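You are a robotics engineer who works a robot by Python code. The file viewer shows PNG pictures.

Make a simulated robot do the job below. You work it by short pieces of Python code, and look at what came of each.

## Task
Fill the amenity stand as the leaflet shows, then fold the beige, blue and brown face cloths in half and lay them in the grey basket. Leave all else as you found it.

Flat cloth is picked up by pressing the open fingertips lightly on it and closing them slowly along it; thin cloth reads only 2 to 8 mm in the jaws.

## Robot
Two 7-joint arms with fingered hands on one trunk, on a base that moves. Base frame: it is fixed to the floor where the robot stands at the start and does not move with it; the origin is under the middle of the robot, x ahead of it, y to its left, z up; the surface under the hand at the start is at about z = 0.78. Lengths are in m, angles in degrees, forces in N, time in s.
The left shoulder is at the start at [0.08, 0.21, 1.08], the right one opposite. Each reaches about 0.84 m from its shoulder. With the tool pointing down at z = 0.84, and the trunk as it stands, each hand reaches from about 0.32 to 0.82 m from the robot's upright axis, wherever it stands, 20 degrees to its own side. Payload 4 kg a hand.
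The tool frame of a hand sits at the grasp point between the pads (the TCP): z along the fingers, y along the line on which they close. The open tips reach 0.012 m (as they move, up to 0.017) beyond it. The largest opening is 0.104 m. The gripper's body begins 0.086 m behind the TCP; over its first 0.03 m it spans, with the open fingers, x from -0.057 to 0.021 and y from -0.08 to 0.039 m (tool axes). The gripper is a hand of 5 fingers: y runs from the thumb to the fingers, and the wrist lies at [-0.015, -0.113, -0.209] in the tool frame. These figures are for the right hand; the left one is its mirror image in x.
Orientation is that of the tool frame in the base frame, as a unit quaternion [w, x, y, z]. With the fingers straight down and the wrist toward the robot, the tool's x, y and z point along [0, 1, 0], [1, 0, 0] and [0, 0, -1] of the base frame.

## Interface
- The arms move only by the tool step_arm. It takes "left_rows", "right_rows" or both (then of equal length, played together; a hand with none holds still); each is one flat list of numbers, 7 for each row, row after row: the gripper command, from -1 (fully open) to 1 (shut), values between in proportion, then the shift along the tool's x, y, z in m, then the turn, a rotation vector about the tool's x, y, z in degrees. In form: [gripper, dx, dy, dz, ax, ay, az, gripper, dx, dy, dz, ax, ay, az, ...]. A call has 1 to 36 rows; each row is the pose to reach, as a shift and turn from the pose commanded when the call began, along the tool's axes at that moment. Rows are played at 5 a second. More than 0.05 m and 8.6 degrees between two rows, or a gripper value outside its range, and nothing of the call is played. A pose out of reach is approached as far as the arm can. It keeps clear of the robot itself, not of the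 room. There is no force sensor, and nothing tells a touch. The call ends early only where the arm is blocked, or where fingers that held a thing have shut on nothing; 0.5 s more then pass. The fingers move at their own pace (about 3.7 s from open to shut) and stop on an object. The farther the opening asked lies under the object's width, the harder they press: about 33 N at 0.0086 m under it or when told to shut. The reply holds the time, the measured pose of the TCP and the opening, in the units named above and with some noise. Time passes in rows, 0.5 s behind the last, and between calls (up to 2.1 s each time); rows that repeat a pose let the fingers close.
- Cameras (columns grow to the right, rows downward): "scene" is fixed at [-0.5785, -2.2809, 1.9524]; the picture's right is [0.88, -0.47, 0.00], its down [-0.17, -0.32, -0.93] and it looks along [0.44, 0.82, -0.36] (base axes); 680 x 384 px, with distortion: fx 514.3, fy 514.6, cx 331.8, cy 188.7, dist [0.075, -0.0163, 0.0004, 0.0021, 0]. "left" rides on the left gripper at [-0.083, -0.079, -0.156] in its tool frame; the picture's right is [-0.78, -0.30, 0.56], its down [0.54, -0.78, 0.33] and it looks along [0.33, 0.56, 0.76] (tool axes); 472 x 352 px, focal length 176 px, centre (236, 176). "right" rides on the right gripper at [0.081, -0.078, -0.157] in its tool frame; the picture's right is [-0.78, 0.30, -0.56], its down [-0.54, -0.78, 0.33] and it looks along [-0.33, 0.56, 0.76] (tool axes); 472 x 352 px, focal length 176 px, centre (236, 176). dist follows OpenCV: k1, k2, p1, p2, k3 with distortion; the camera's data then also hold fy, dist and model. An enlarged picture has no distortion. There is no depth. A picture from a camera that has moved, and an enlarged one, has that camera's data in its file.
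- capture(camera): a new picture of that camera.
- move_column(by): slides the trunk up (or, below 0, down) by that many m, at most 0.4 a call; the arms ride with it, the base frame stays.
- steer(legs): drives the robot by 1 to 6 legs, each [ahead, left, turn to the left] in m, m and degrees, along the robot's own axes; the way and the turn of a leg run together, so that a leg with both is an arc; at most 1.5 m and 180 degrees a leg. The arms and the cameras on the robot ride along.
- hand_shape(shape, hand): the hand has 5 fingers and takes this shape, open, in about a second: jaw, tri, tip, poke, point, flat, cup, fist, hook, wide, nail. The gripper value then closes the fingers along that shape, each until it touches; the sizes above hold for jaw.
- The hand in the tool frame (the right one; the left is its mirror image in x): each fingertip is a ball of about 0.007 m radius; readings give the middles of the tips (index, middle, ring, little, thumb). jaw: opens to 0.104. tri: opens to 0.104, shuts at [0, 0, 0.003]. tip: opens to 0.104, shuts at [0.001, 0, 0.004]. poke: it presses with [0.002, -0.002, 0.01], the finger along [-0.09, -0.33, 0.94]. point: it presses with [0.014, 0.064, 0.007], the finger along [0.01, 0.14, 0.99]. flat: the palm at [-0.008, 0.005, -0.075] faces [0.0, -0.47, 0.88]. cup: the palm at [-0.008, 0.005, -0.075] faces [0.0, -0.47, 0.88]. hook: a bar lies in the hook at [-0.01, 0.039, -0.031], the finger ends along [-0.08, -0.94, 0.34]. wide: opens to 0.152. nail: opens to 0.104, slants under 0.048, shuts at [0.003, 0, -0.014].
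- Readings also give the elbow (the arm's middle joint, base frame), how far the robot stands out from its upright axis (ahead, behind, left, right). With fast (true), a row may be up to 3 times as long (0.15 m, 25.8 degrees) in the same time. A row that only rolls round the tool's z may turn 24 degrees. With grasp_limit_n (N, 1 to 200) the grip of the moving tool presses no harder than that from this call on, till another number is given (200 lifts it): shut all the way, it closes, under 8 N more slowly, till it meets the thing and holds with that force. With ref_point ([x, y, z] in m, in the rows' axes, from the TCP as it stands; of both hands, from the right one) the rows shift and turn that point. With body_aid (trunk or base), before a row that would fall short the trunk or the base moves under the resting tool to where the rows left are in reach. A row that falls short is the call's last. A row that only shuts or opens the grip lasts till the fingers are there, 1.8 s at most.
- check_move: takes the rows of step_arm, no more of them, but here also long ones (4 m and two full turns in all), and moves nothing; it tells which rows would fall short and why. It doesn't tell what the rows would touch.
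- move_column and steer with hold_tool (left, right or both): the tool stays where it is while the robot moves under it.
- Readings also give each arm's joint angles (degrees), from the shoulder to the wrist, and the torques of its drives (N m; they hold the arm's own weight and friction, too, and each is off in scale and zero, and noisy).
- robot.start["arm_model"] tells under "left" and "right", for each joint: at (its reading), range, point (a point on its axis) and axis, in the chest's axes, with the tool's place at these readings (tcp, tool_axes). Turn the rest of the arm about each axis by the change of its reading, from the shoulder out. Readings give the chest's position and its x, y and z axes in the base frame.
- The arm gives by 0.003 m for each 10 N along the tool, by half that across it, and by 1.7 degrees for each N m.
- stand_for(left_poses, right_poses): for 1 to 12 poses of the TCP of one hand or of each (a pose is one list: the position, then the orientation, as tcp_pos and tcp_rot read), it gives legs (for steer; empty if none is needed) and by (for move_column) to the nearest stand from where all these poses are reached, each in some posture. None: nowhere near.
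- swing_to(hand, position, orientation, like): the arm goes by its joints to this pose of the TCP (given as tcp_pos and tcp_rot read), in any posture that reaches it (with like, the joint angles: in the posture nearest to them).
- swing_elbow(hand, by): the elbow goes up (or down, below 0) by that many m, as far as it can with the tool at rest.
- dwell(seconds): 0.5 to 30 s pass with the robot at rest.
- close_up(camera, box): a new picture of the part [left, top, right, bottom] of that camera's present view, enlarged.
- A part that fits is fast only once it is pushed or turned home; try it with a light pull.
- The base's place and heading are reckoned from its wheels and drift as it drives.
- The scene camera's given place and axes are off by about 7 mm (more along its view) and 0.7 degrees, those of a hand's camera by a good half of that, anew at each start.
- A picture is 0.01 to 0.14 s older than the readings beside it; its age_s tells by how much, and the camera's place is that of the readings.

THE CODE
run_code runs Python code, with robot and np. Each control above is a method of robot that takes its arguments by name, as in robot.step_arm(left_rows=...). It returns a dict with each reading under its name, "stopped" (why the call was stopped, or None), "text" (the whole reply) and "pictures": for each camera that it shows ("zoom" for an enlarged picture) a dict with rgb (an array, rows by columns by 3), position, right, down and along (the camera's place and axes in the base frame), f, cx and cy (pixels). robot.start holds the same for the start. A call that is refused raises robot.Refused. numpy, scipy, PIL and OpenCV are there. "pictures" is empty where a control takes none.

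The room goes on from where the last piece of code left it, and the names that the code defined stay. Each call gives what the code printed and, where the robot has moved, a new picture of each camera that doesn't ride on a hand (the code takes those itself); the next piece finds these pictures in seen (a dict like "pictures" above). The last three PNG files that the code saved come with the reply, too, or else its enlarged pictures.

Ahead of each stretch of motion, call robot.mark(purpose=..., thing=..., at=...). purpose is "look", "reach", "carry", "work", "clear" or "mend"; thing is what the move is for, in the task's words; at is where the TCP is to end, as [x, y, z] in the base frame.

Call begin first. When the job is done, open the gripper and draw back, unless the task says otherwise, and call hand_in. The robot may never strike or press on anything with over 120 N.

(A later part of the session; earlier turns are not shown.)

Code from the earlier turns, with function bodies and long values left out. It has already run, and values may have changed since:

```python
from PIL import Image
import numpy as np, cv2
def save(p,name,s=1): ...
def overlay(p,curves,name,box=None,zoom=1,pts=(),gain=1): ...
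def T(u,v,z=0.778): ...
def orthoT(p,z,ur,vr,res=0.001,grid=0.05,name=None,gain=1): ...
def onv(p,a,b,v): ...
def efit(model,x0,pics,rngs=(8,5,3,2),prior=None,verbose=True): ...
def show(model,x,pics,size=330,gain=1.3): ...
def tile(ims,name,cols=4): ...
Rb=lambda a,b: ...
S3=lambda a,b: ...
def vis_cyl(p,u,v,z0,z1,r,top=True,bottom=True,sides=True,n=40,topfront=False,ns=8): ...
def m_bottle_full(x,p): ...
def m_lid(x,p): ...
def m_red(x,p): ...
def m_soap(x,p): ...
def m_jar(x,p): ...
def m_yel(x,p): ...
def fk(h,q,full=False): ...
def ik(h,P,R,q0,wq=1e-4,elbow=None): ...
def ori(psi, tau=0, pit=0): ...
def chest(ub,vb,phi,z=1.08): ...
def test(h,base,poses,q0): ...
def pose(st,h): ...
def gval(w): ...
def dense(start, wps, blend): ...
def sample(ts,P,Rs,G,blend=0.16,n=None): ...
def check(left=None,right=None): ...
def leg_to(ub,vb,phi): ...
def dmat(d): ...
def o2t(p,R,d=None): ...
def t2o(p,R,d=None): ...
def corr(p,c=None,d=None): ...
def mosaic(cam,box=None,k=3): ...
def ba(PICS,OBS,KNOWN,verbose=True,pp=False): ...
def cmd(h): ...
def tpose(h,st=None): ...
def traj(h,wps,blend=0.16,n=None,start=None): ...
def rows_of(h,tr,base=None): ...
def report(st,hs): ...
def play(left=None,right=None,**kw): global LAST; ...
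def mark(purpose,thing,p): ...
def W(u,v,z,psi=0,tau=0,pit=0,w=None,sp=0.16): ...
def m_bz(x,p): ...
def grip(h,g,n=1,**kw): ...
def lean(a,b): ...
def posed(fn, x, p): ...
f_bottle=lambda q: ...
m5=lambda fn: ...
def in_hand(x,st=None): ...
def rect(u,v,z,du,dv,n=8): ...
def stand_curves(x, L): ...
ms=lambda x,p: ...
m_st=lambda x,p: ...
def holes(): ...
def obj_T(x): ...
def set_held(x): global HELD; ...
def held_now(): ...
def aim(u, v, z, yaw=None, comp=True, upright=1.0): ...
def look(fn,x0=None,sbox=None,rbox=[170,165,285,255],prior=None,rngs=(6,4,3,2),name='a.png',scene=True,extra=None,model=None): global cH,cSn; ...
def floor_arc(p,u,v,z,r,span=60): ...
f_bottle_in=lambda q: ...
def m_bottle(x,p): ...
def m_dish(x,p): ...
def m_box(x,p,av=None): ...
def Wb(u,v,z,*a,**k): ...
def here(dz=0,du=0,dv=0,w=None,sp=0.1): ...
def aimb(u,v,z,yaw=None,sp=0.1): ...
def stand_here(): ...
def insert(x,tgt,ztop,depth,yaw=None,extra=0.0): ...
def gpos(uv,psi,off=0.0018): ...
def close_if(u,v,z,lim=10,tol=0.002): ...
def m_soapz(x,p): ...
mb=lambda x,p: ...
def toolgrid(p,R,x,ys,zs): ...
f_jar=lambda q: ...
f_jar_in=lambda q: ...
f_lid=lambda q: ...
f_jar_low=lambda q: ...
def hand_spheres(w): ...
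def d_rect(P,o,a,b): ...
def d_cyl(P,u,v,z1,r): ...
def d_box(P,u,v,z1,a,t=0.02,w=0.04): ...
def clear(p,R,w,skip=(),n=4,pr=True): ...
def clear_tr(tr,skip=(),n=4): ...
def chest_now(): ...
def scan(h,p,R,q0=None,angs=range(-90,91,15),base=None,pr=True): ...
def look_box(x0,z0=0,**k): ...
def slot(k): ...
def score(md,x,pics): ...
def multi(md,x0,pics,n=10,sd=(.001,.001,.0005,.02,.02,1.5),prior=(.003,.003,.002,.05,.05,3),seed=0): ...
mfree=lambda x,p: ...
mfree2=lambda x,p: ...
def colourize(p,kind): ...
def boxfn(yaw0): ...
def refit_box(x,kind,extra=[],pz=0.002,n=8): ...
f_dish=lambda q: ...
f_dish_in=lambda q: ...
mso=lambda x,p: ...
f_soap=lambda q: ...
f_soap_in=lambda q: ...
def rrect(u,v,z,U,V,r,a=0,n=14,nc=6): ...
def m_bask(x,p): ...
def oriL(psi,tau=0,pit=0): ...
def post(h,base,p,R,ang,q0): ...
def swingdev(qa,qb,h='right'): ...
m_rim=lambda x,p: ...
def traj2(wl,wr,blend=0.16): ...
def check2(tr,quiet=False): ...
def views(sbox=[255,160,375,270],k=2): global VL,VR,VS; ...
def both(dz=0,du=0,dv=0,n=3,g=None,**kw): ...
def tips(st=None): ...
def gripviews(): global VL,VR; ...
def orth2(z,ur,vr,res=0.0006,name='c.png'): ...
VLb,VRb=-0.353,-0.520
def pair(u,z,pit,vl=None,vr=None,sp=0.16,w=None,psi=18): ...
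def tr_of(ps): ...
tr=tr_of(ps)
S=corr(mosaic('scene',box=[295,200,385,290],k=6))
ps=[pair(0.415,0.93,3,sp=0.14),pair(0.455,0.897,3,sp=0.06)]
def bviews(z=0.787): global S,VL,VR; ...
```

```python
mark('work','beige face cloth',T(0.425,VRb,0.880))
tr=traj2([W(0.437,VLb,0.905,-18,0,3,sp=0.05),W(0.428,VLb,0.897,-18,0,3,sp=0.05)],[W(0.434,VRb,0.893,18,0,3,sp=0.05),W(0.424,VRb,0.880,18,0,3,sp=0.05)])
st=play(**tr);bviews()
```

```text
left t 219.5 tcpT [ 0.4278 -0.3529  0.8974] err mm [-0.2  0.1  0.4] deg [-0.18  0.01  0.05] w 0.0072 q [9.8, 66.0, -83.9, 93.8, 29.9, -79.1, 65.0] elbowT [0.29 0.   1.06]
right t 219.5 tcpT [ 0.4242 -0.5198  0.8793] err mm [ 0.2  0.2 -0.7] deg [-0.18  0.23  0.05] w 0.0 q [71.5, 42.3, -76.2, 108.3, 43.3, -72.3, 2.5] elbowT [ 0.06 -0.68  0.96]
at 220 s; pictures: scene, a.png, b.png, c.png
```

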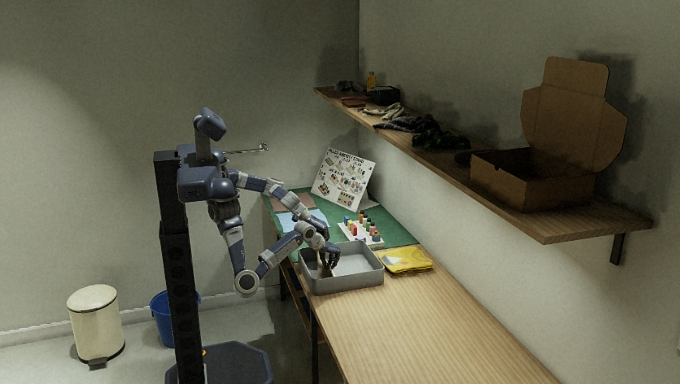

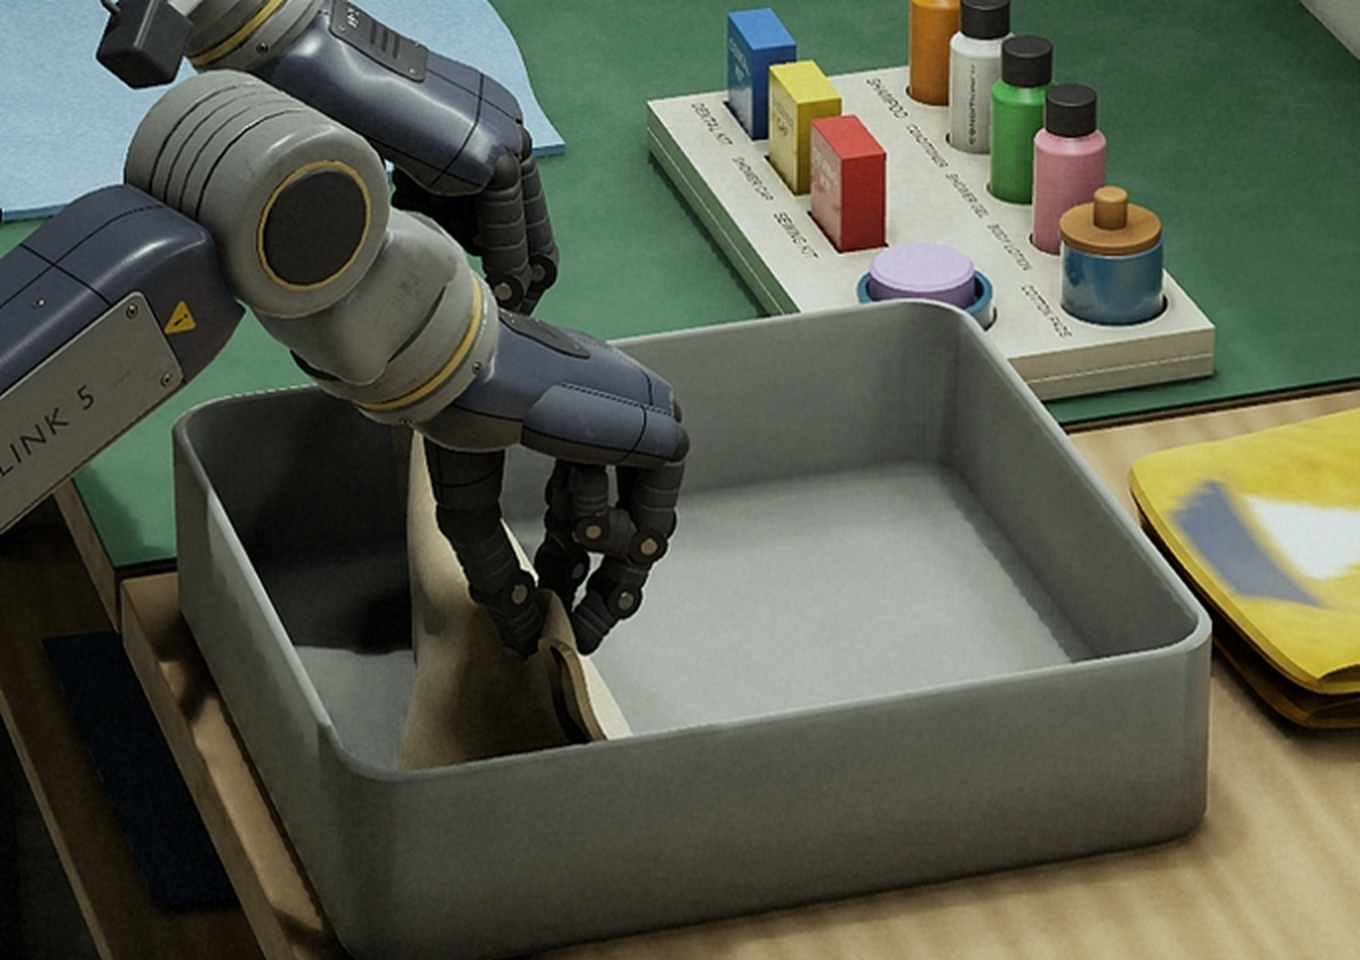

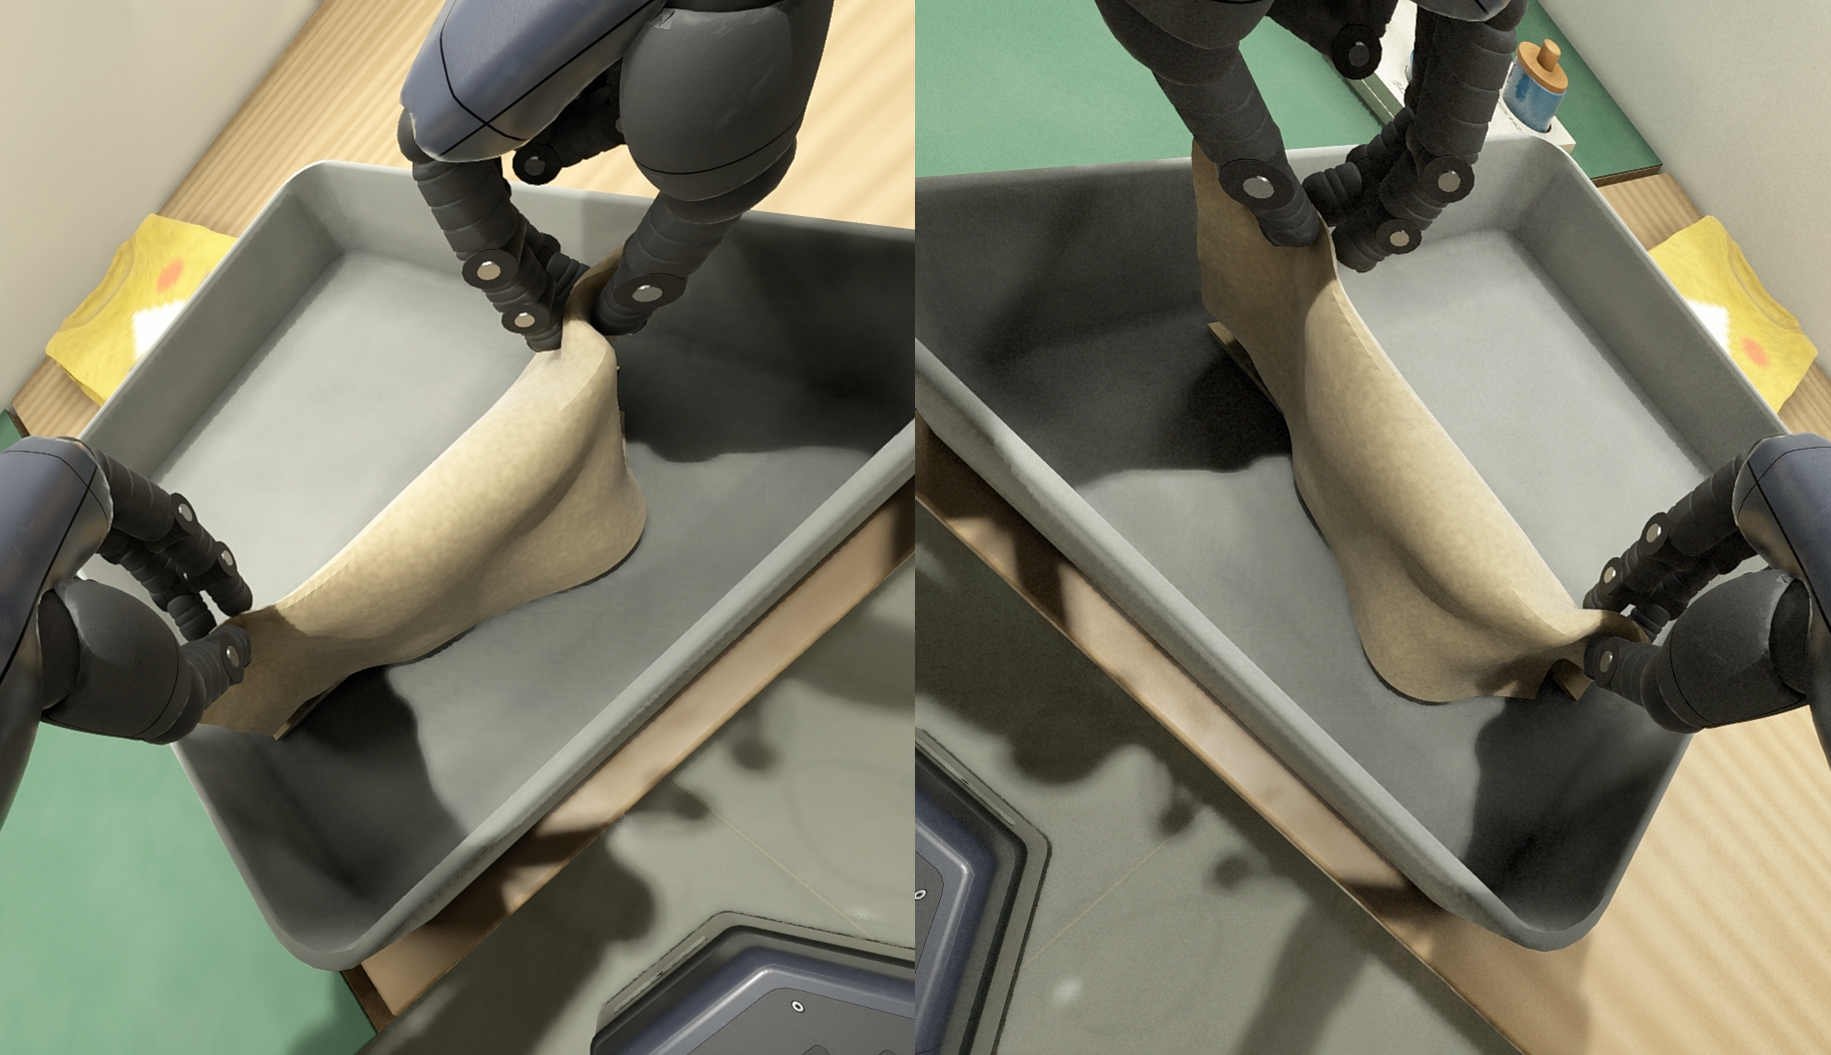

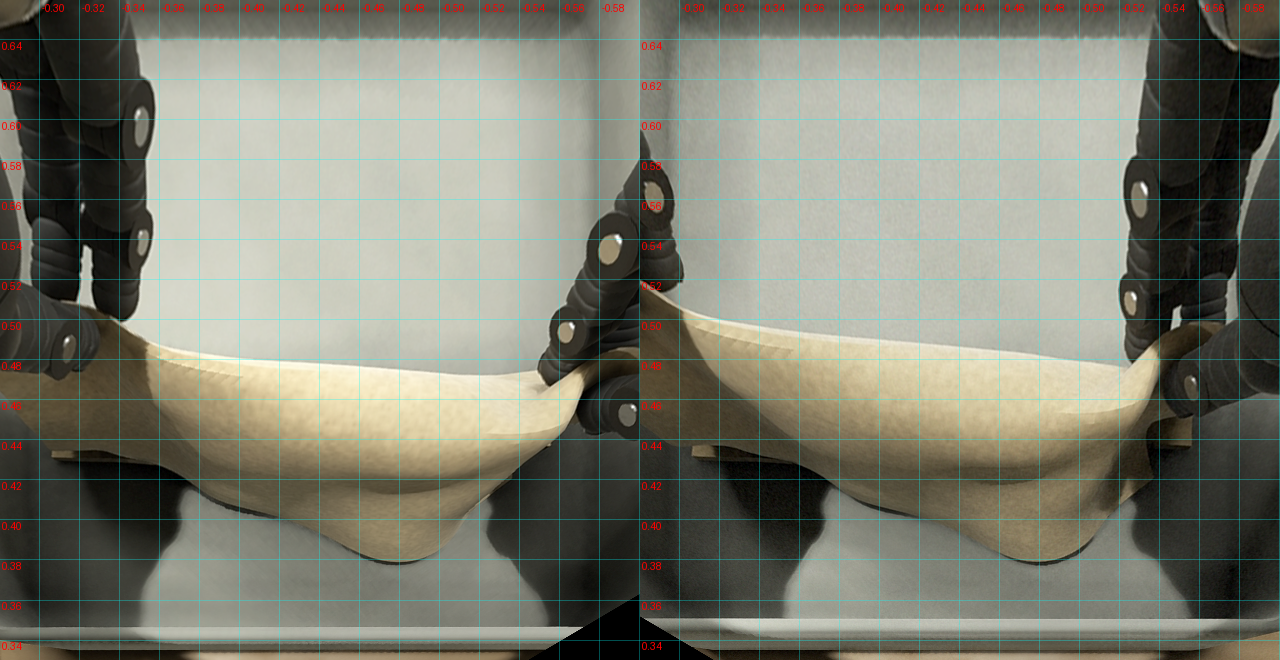

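```python
mark('carry','beige face cloth',T(0.503,VRb,0.822))
tr=traj2([W(0.478,VLb,0.872,-18,0,3,sp=0.07),W(0.520,VLb,0.824,-18,0,3,sp=0.07)],[W(0.468,VRb,0.860,18,0,3,sp=0.07),W(0.503,VRb,0.822,18,0,3,sp=0.07)])
st=play(**tr);bviews(0.792)
```

```text
left t 222.8 tcpT [ 0.5194 -0.3526  0.8246] err mm [-0.6  0.4  0.6] deg [-0.24  0.11  0.05] w 0.0072 q [5.7, 62.9, -83.7, 68.9, 30.1, -59.3, 55.5] elbowT [ 0.28 -0.02  1.04]
right t 222.8 tcpT [ 0.5032 -0.5191  0.8214] err mm [ 0.2  0.9 -0.6] deg [-0.18  0.23  0.05] w 0.0 q [57.0, 44.1, -72.0, 86.3, 43.3, -59.3, -1.4] elbowT [ 0.11 -0.66  0.96]
at 223 s; pictures: scene, a.png, b.png, c.png
```

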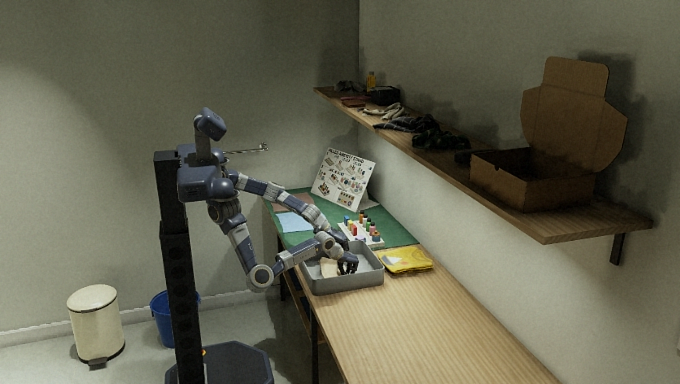

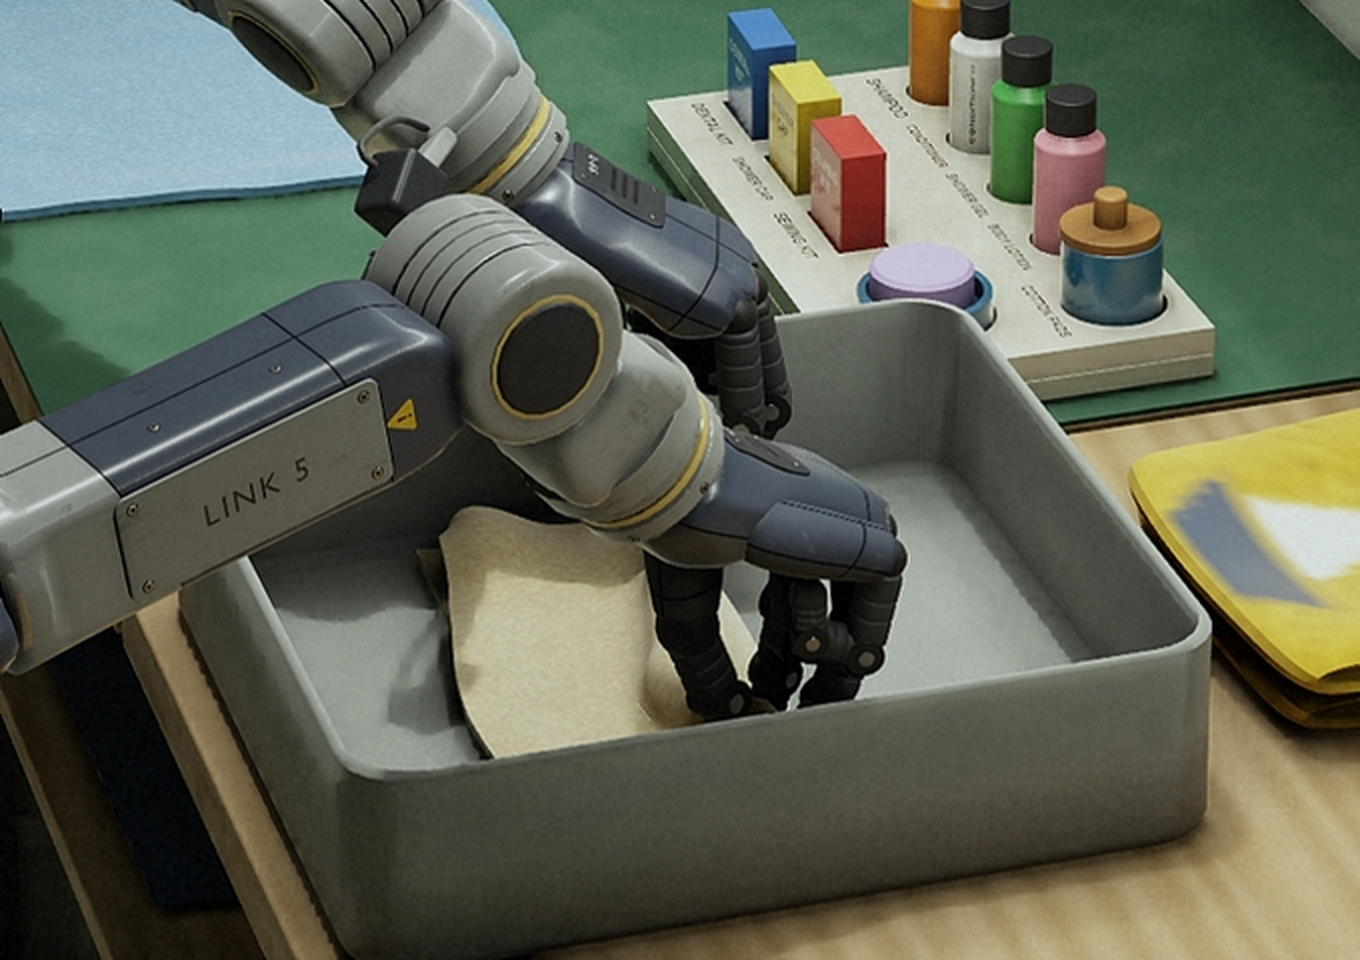

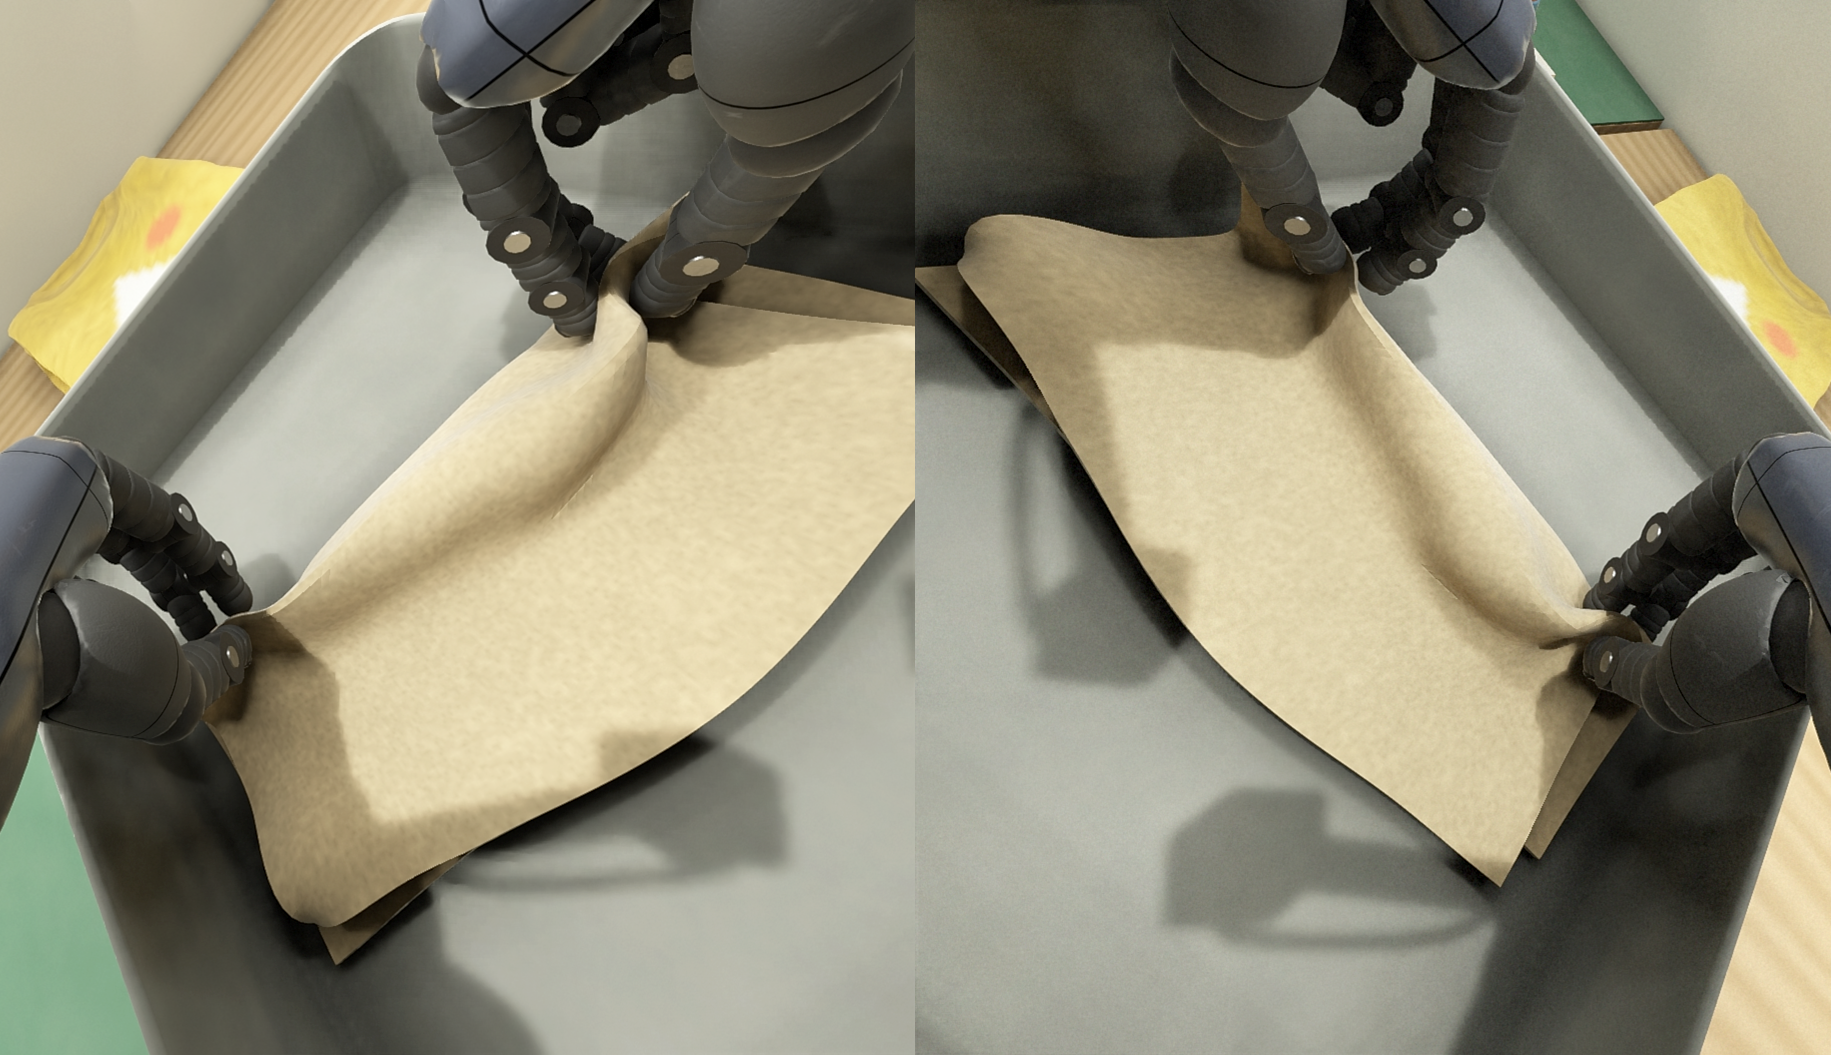

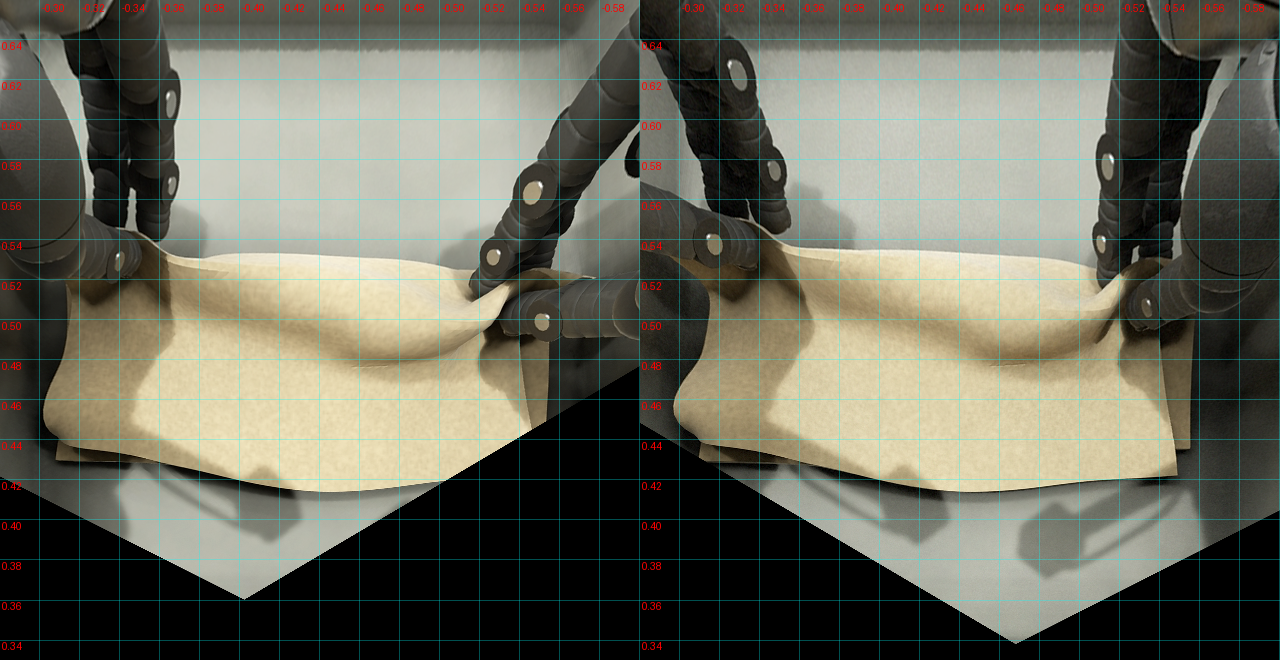

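```python
A=corr(mosaic('left',box=[225,230,335,335],k=6));B=corr(mosaic('right',box=[0,40,130,140],k=6))
overlay(A,[],'a.png',zoom=1.4,gain=1.4);overlay(B,[],'b.png',zoom=1.4,gain=1.4)
S=corr(mosaic('scene',box=[312,242,345,270],k=6));overlay(S,[],'c.png',zoom=1.8,gain=1.4);
```

```text
at 223 s; pictures: a.png, b.png, c.png
```

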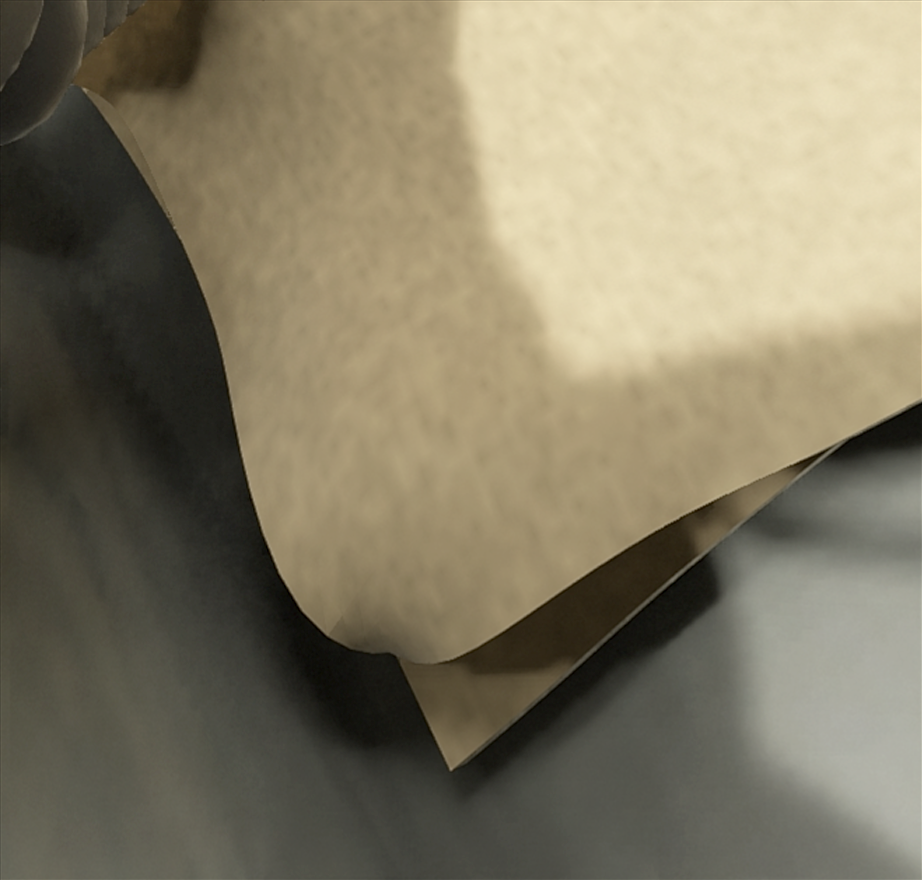

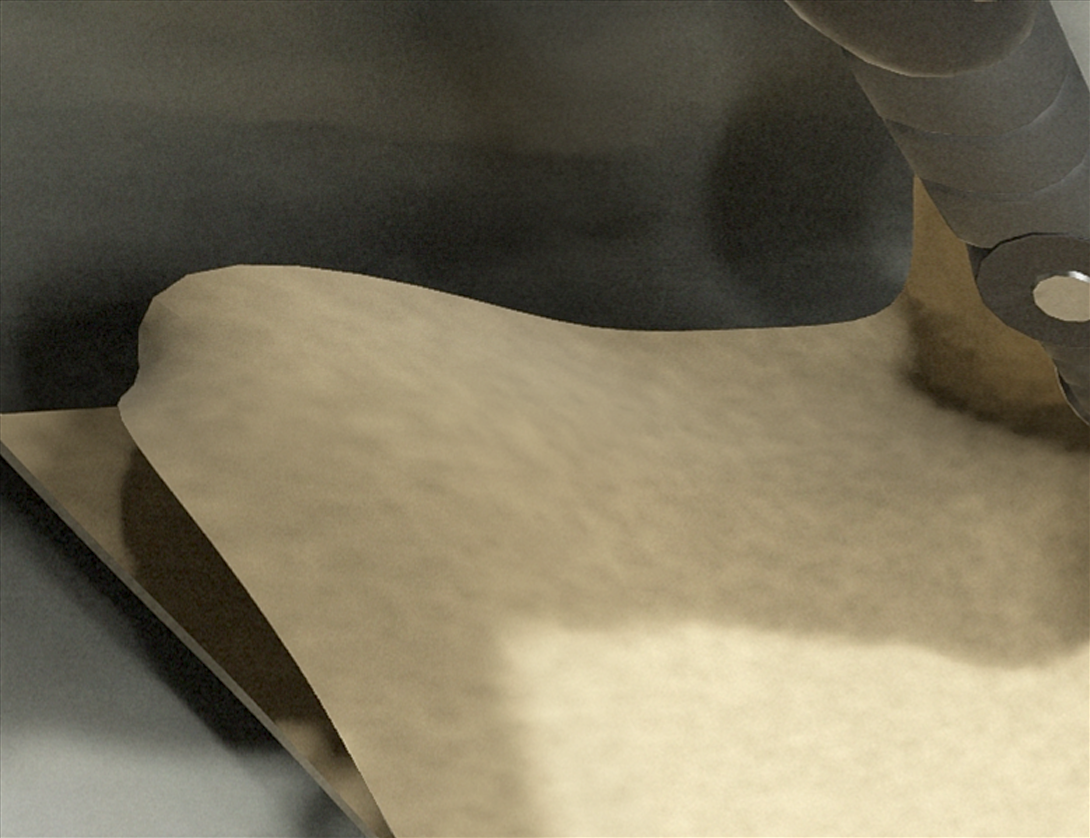

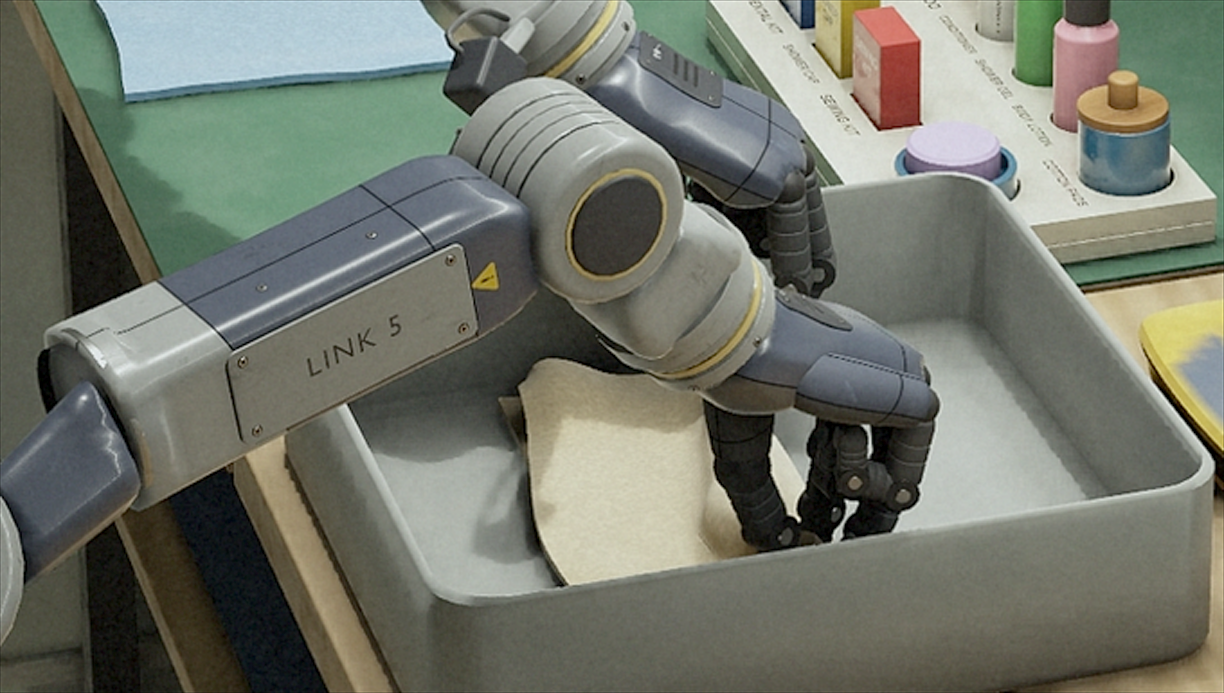

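```python
mark('work','beige face cloth',T(0.517,VRb,0.816))
tr=traj2([W(0.542,VLb,0.820,-18,0,3,sp=0.04)],[W(0.518,VRb,0.816,18,0,3,sp=0.04)])
st=play(**tr);bviews(0.792)
```

```text
left t 224.6 tcpT [ 0.5413 -0.3525  0.8204] err mm [-0.7  0.5  0.4] deg [-0.18  0.01  0.05] w 0.0072 q [3.8, 64.4, -83.5, 62.8, 32.9, -55.7, 53.0] elbowT [ 0.29 -0.03  1.05]
right t 224.6 tcpT [ 0.518  -0.5196  0.8159] err mm [-0.   0.4 -0.1] deg [-0.18  0.23  0.05] w 0.0 q [54.1, 45.4, -70.8, 82.2, 44.2, -57.5, -2.1] elbowT [ 0.12 -0.66  0.96]
at 225 s; pictures: scene, a.png, b.png, c.png
```

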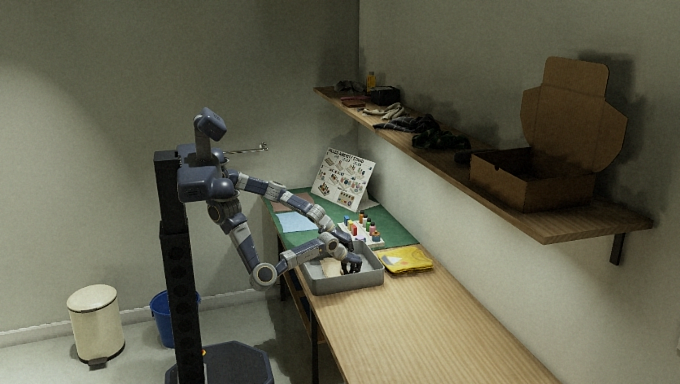

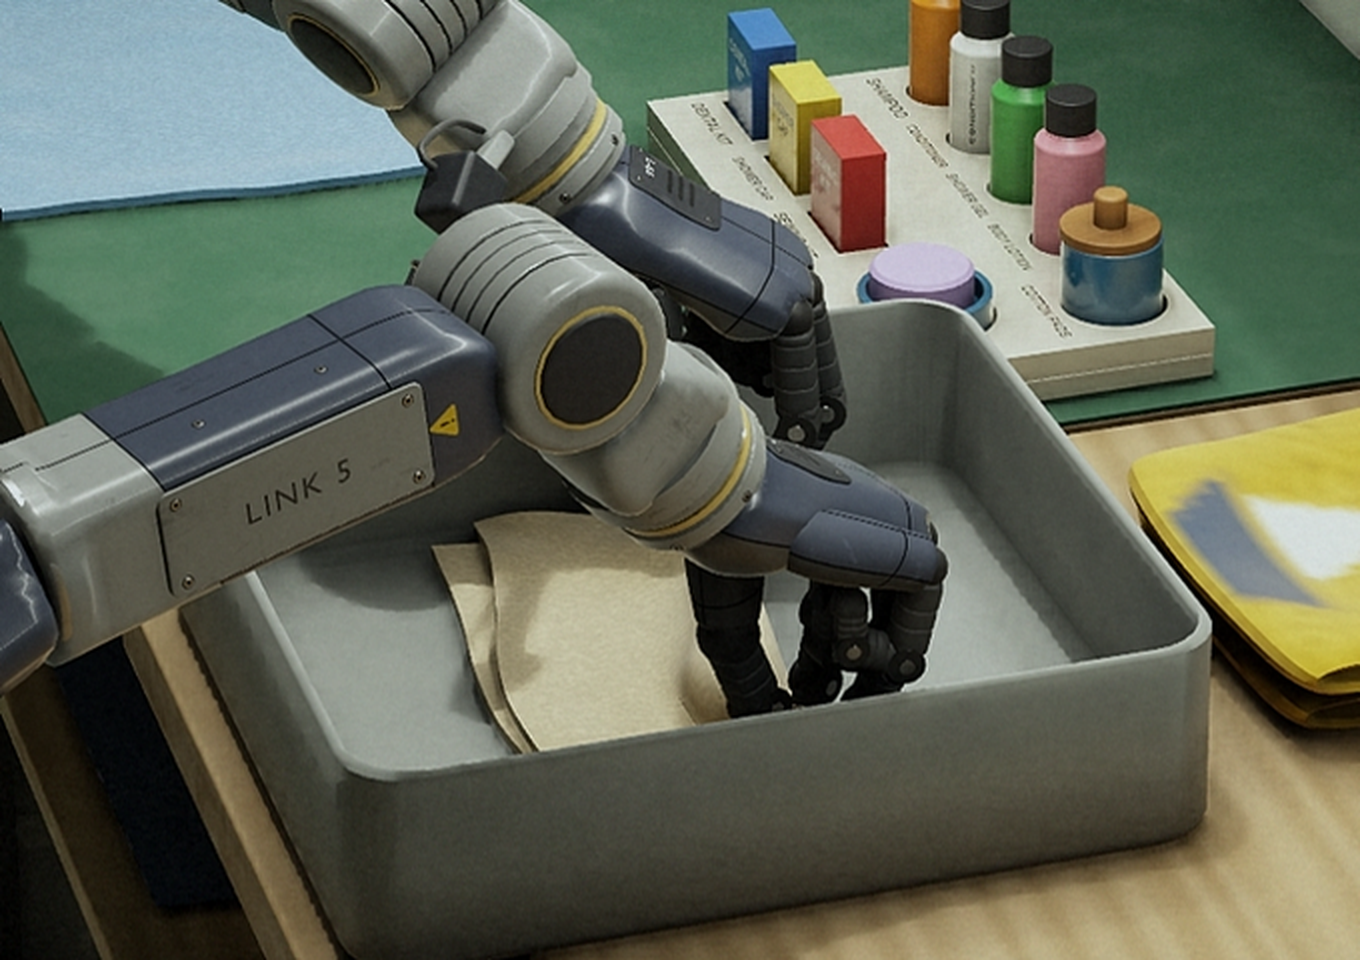

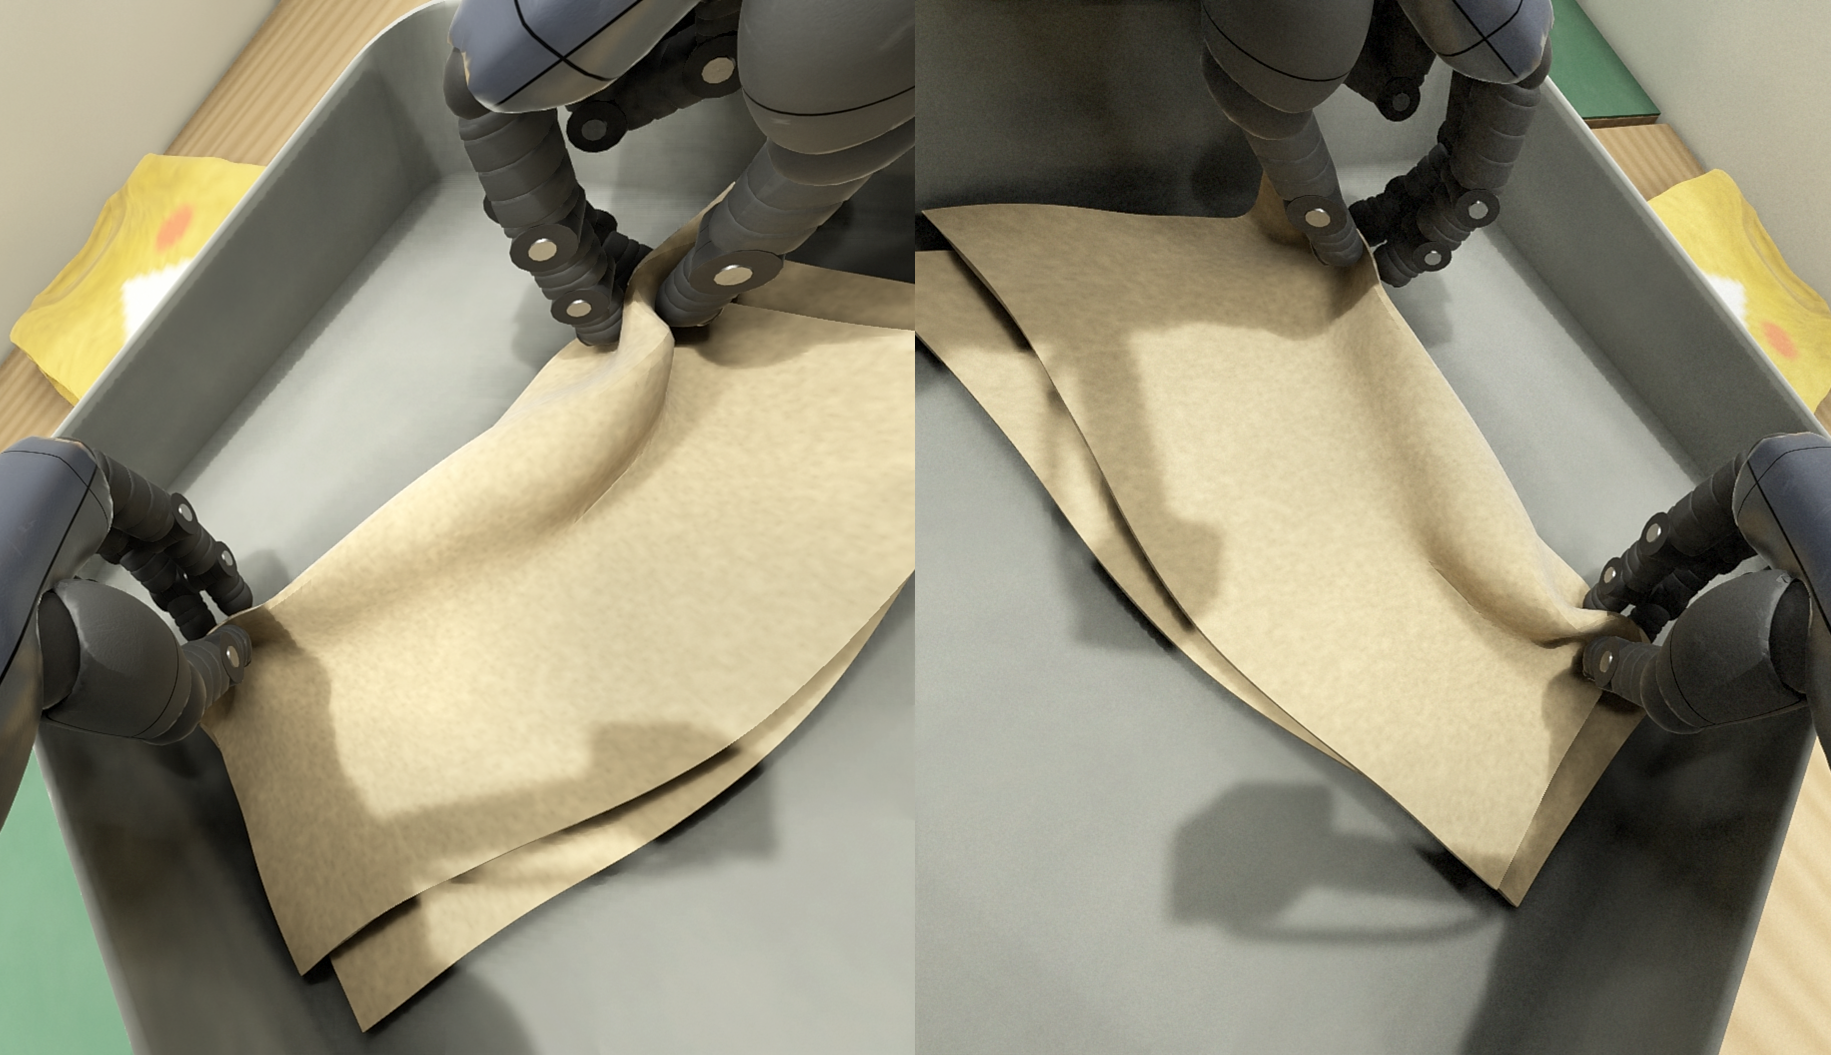

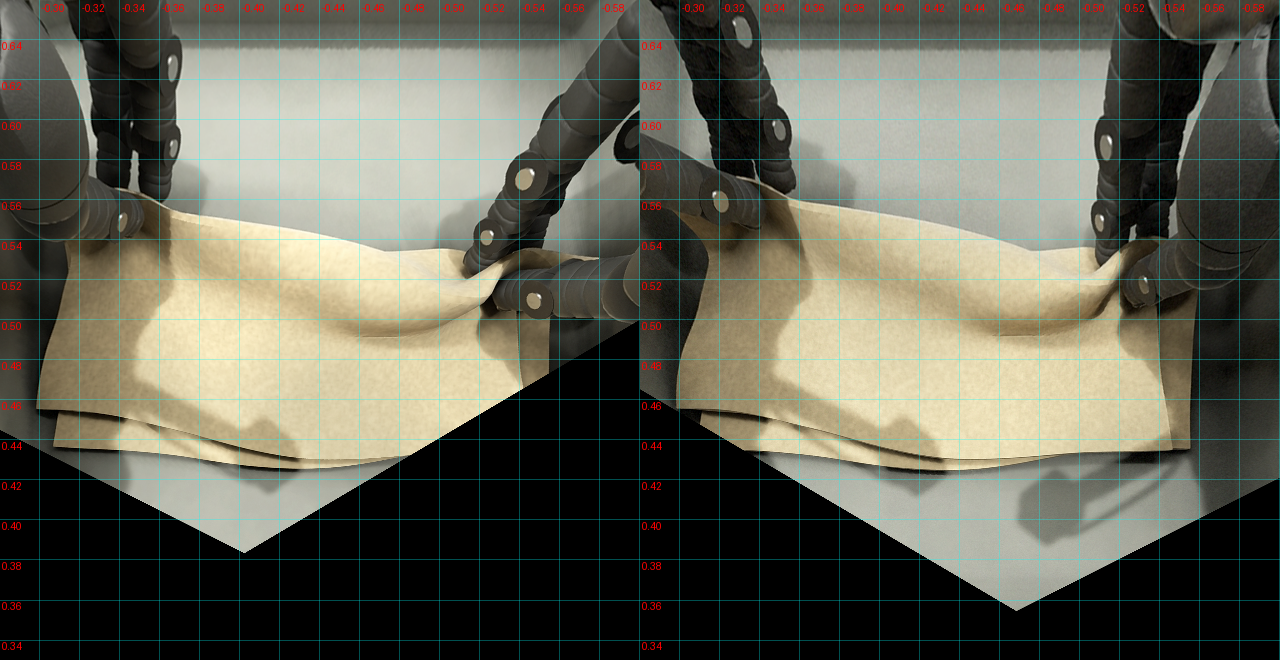

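```python
mark('carry','beige face cloth',T(0.518,VRb,0.811))
tr=traj2([W(0.528,VLb-0.002,0.813,-18,0,3,sp=0.035)],[W(0.518,VRb-0.002,0.811,18,0,3,sp=0.035)])
st=play(**tr);bviews(0.792)
```

```text
left t 226.2 tcpT [ 0.5276 -0.3543  0.8138] err mm [-0.4  0.7  0.8] deg [-0.24  0.11  0.05] w 0.0072 q [4.5, 62.8, -84.2, 65.5, 30.5, -56.8, 55.2] elbowT [ 0.29 -0.02  1.04]
right t 226.2 tcpT [ 0.5182 -0.5215  0.8106] err mm [ 0.2  0.5 -0.4] deg [-0.18  0.23  0.05] w 0.0 q [54.2, 45.0, -71.0, 81.5, 44.2, -56.8, -2.8] elbowT [ 0.12 -0.66  0.96]
at 226 s; pictures: scene, a.png, b.png, c.png
```

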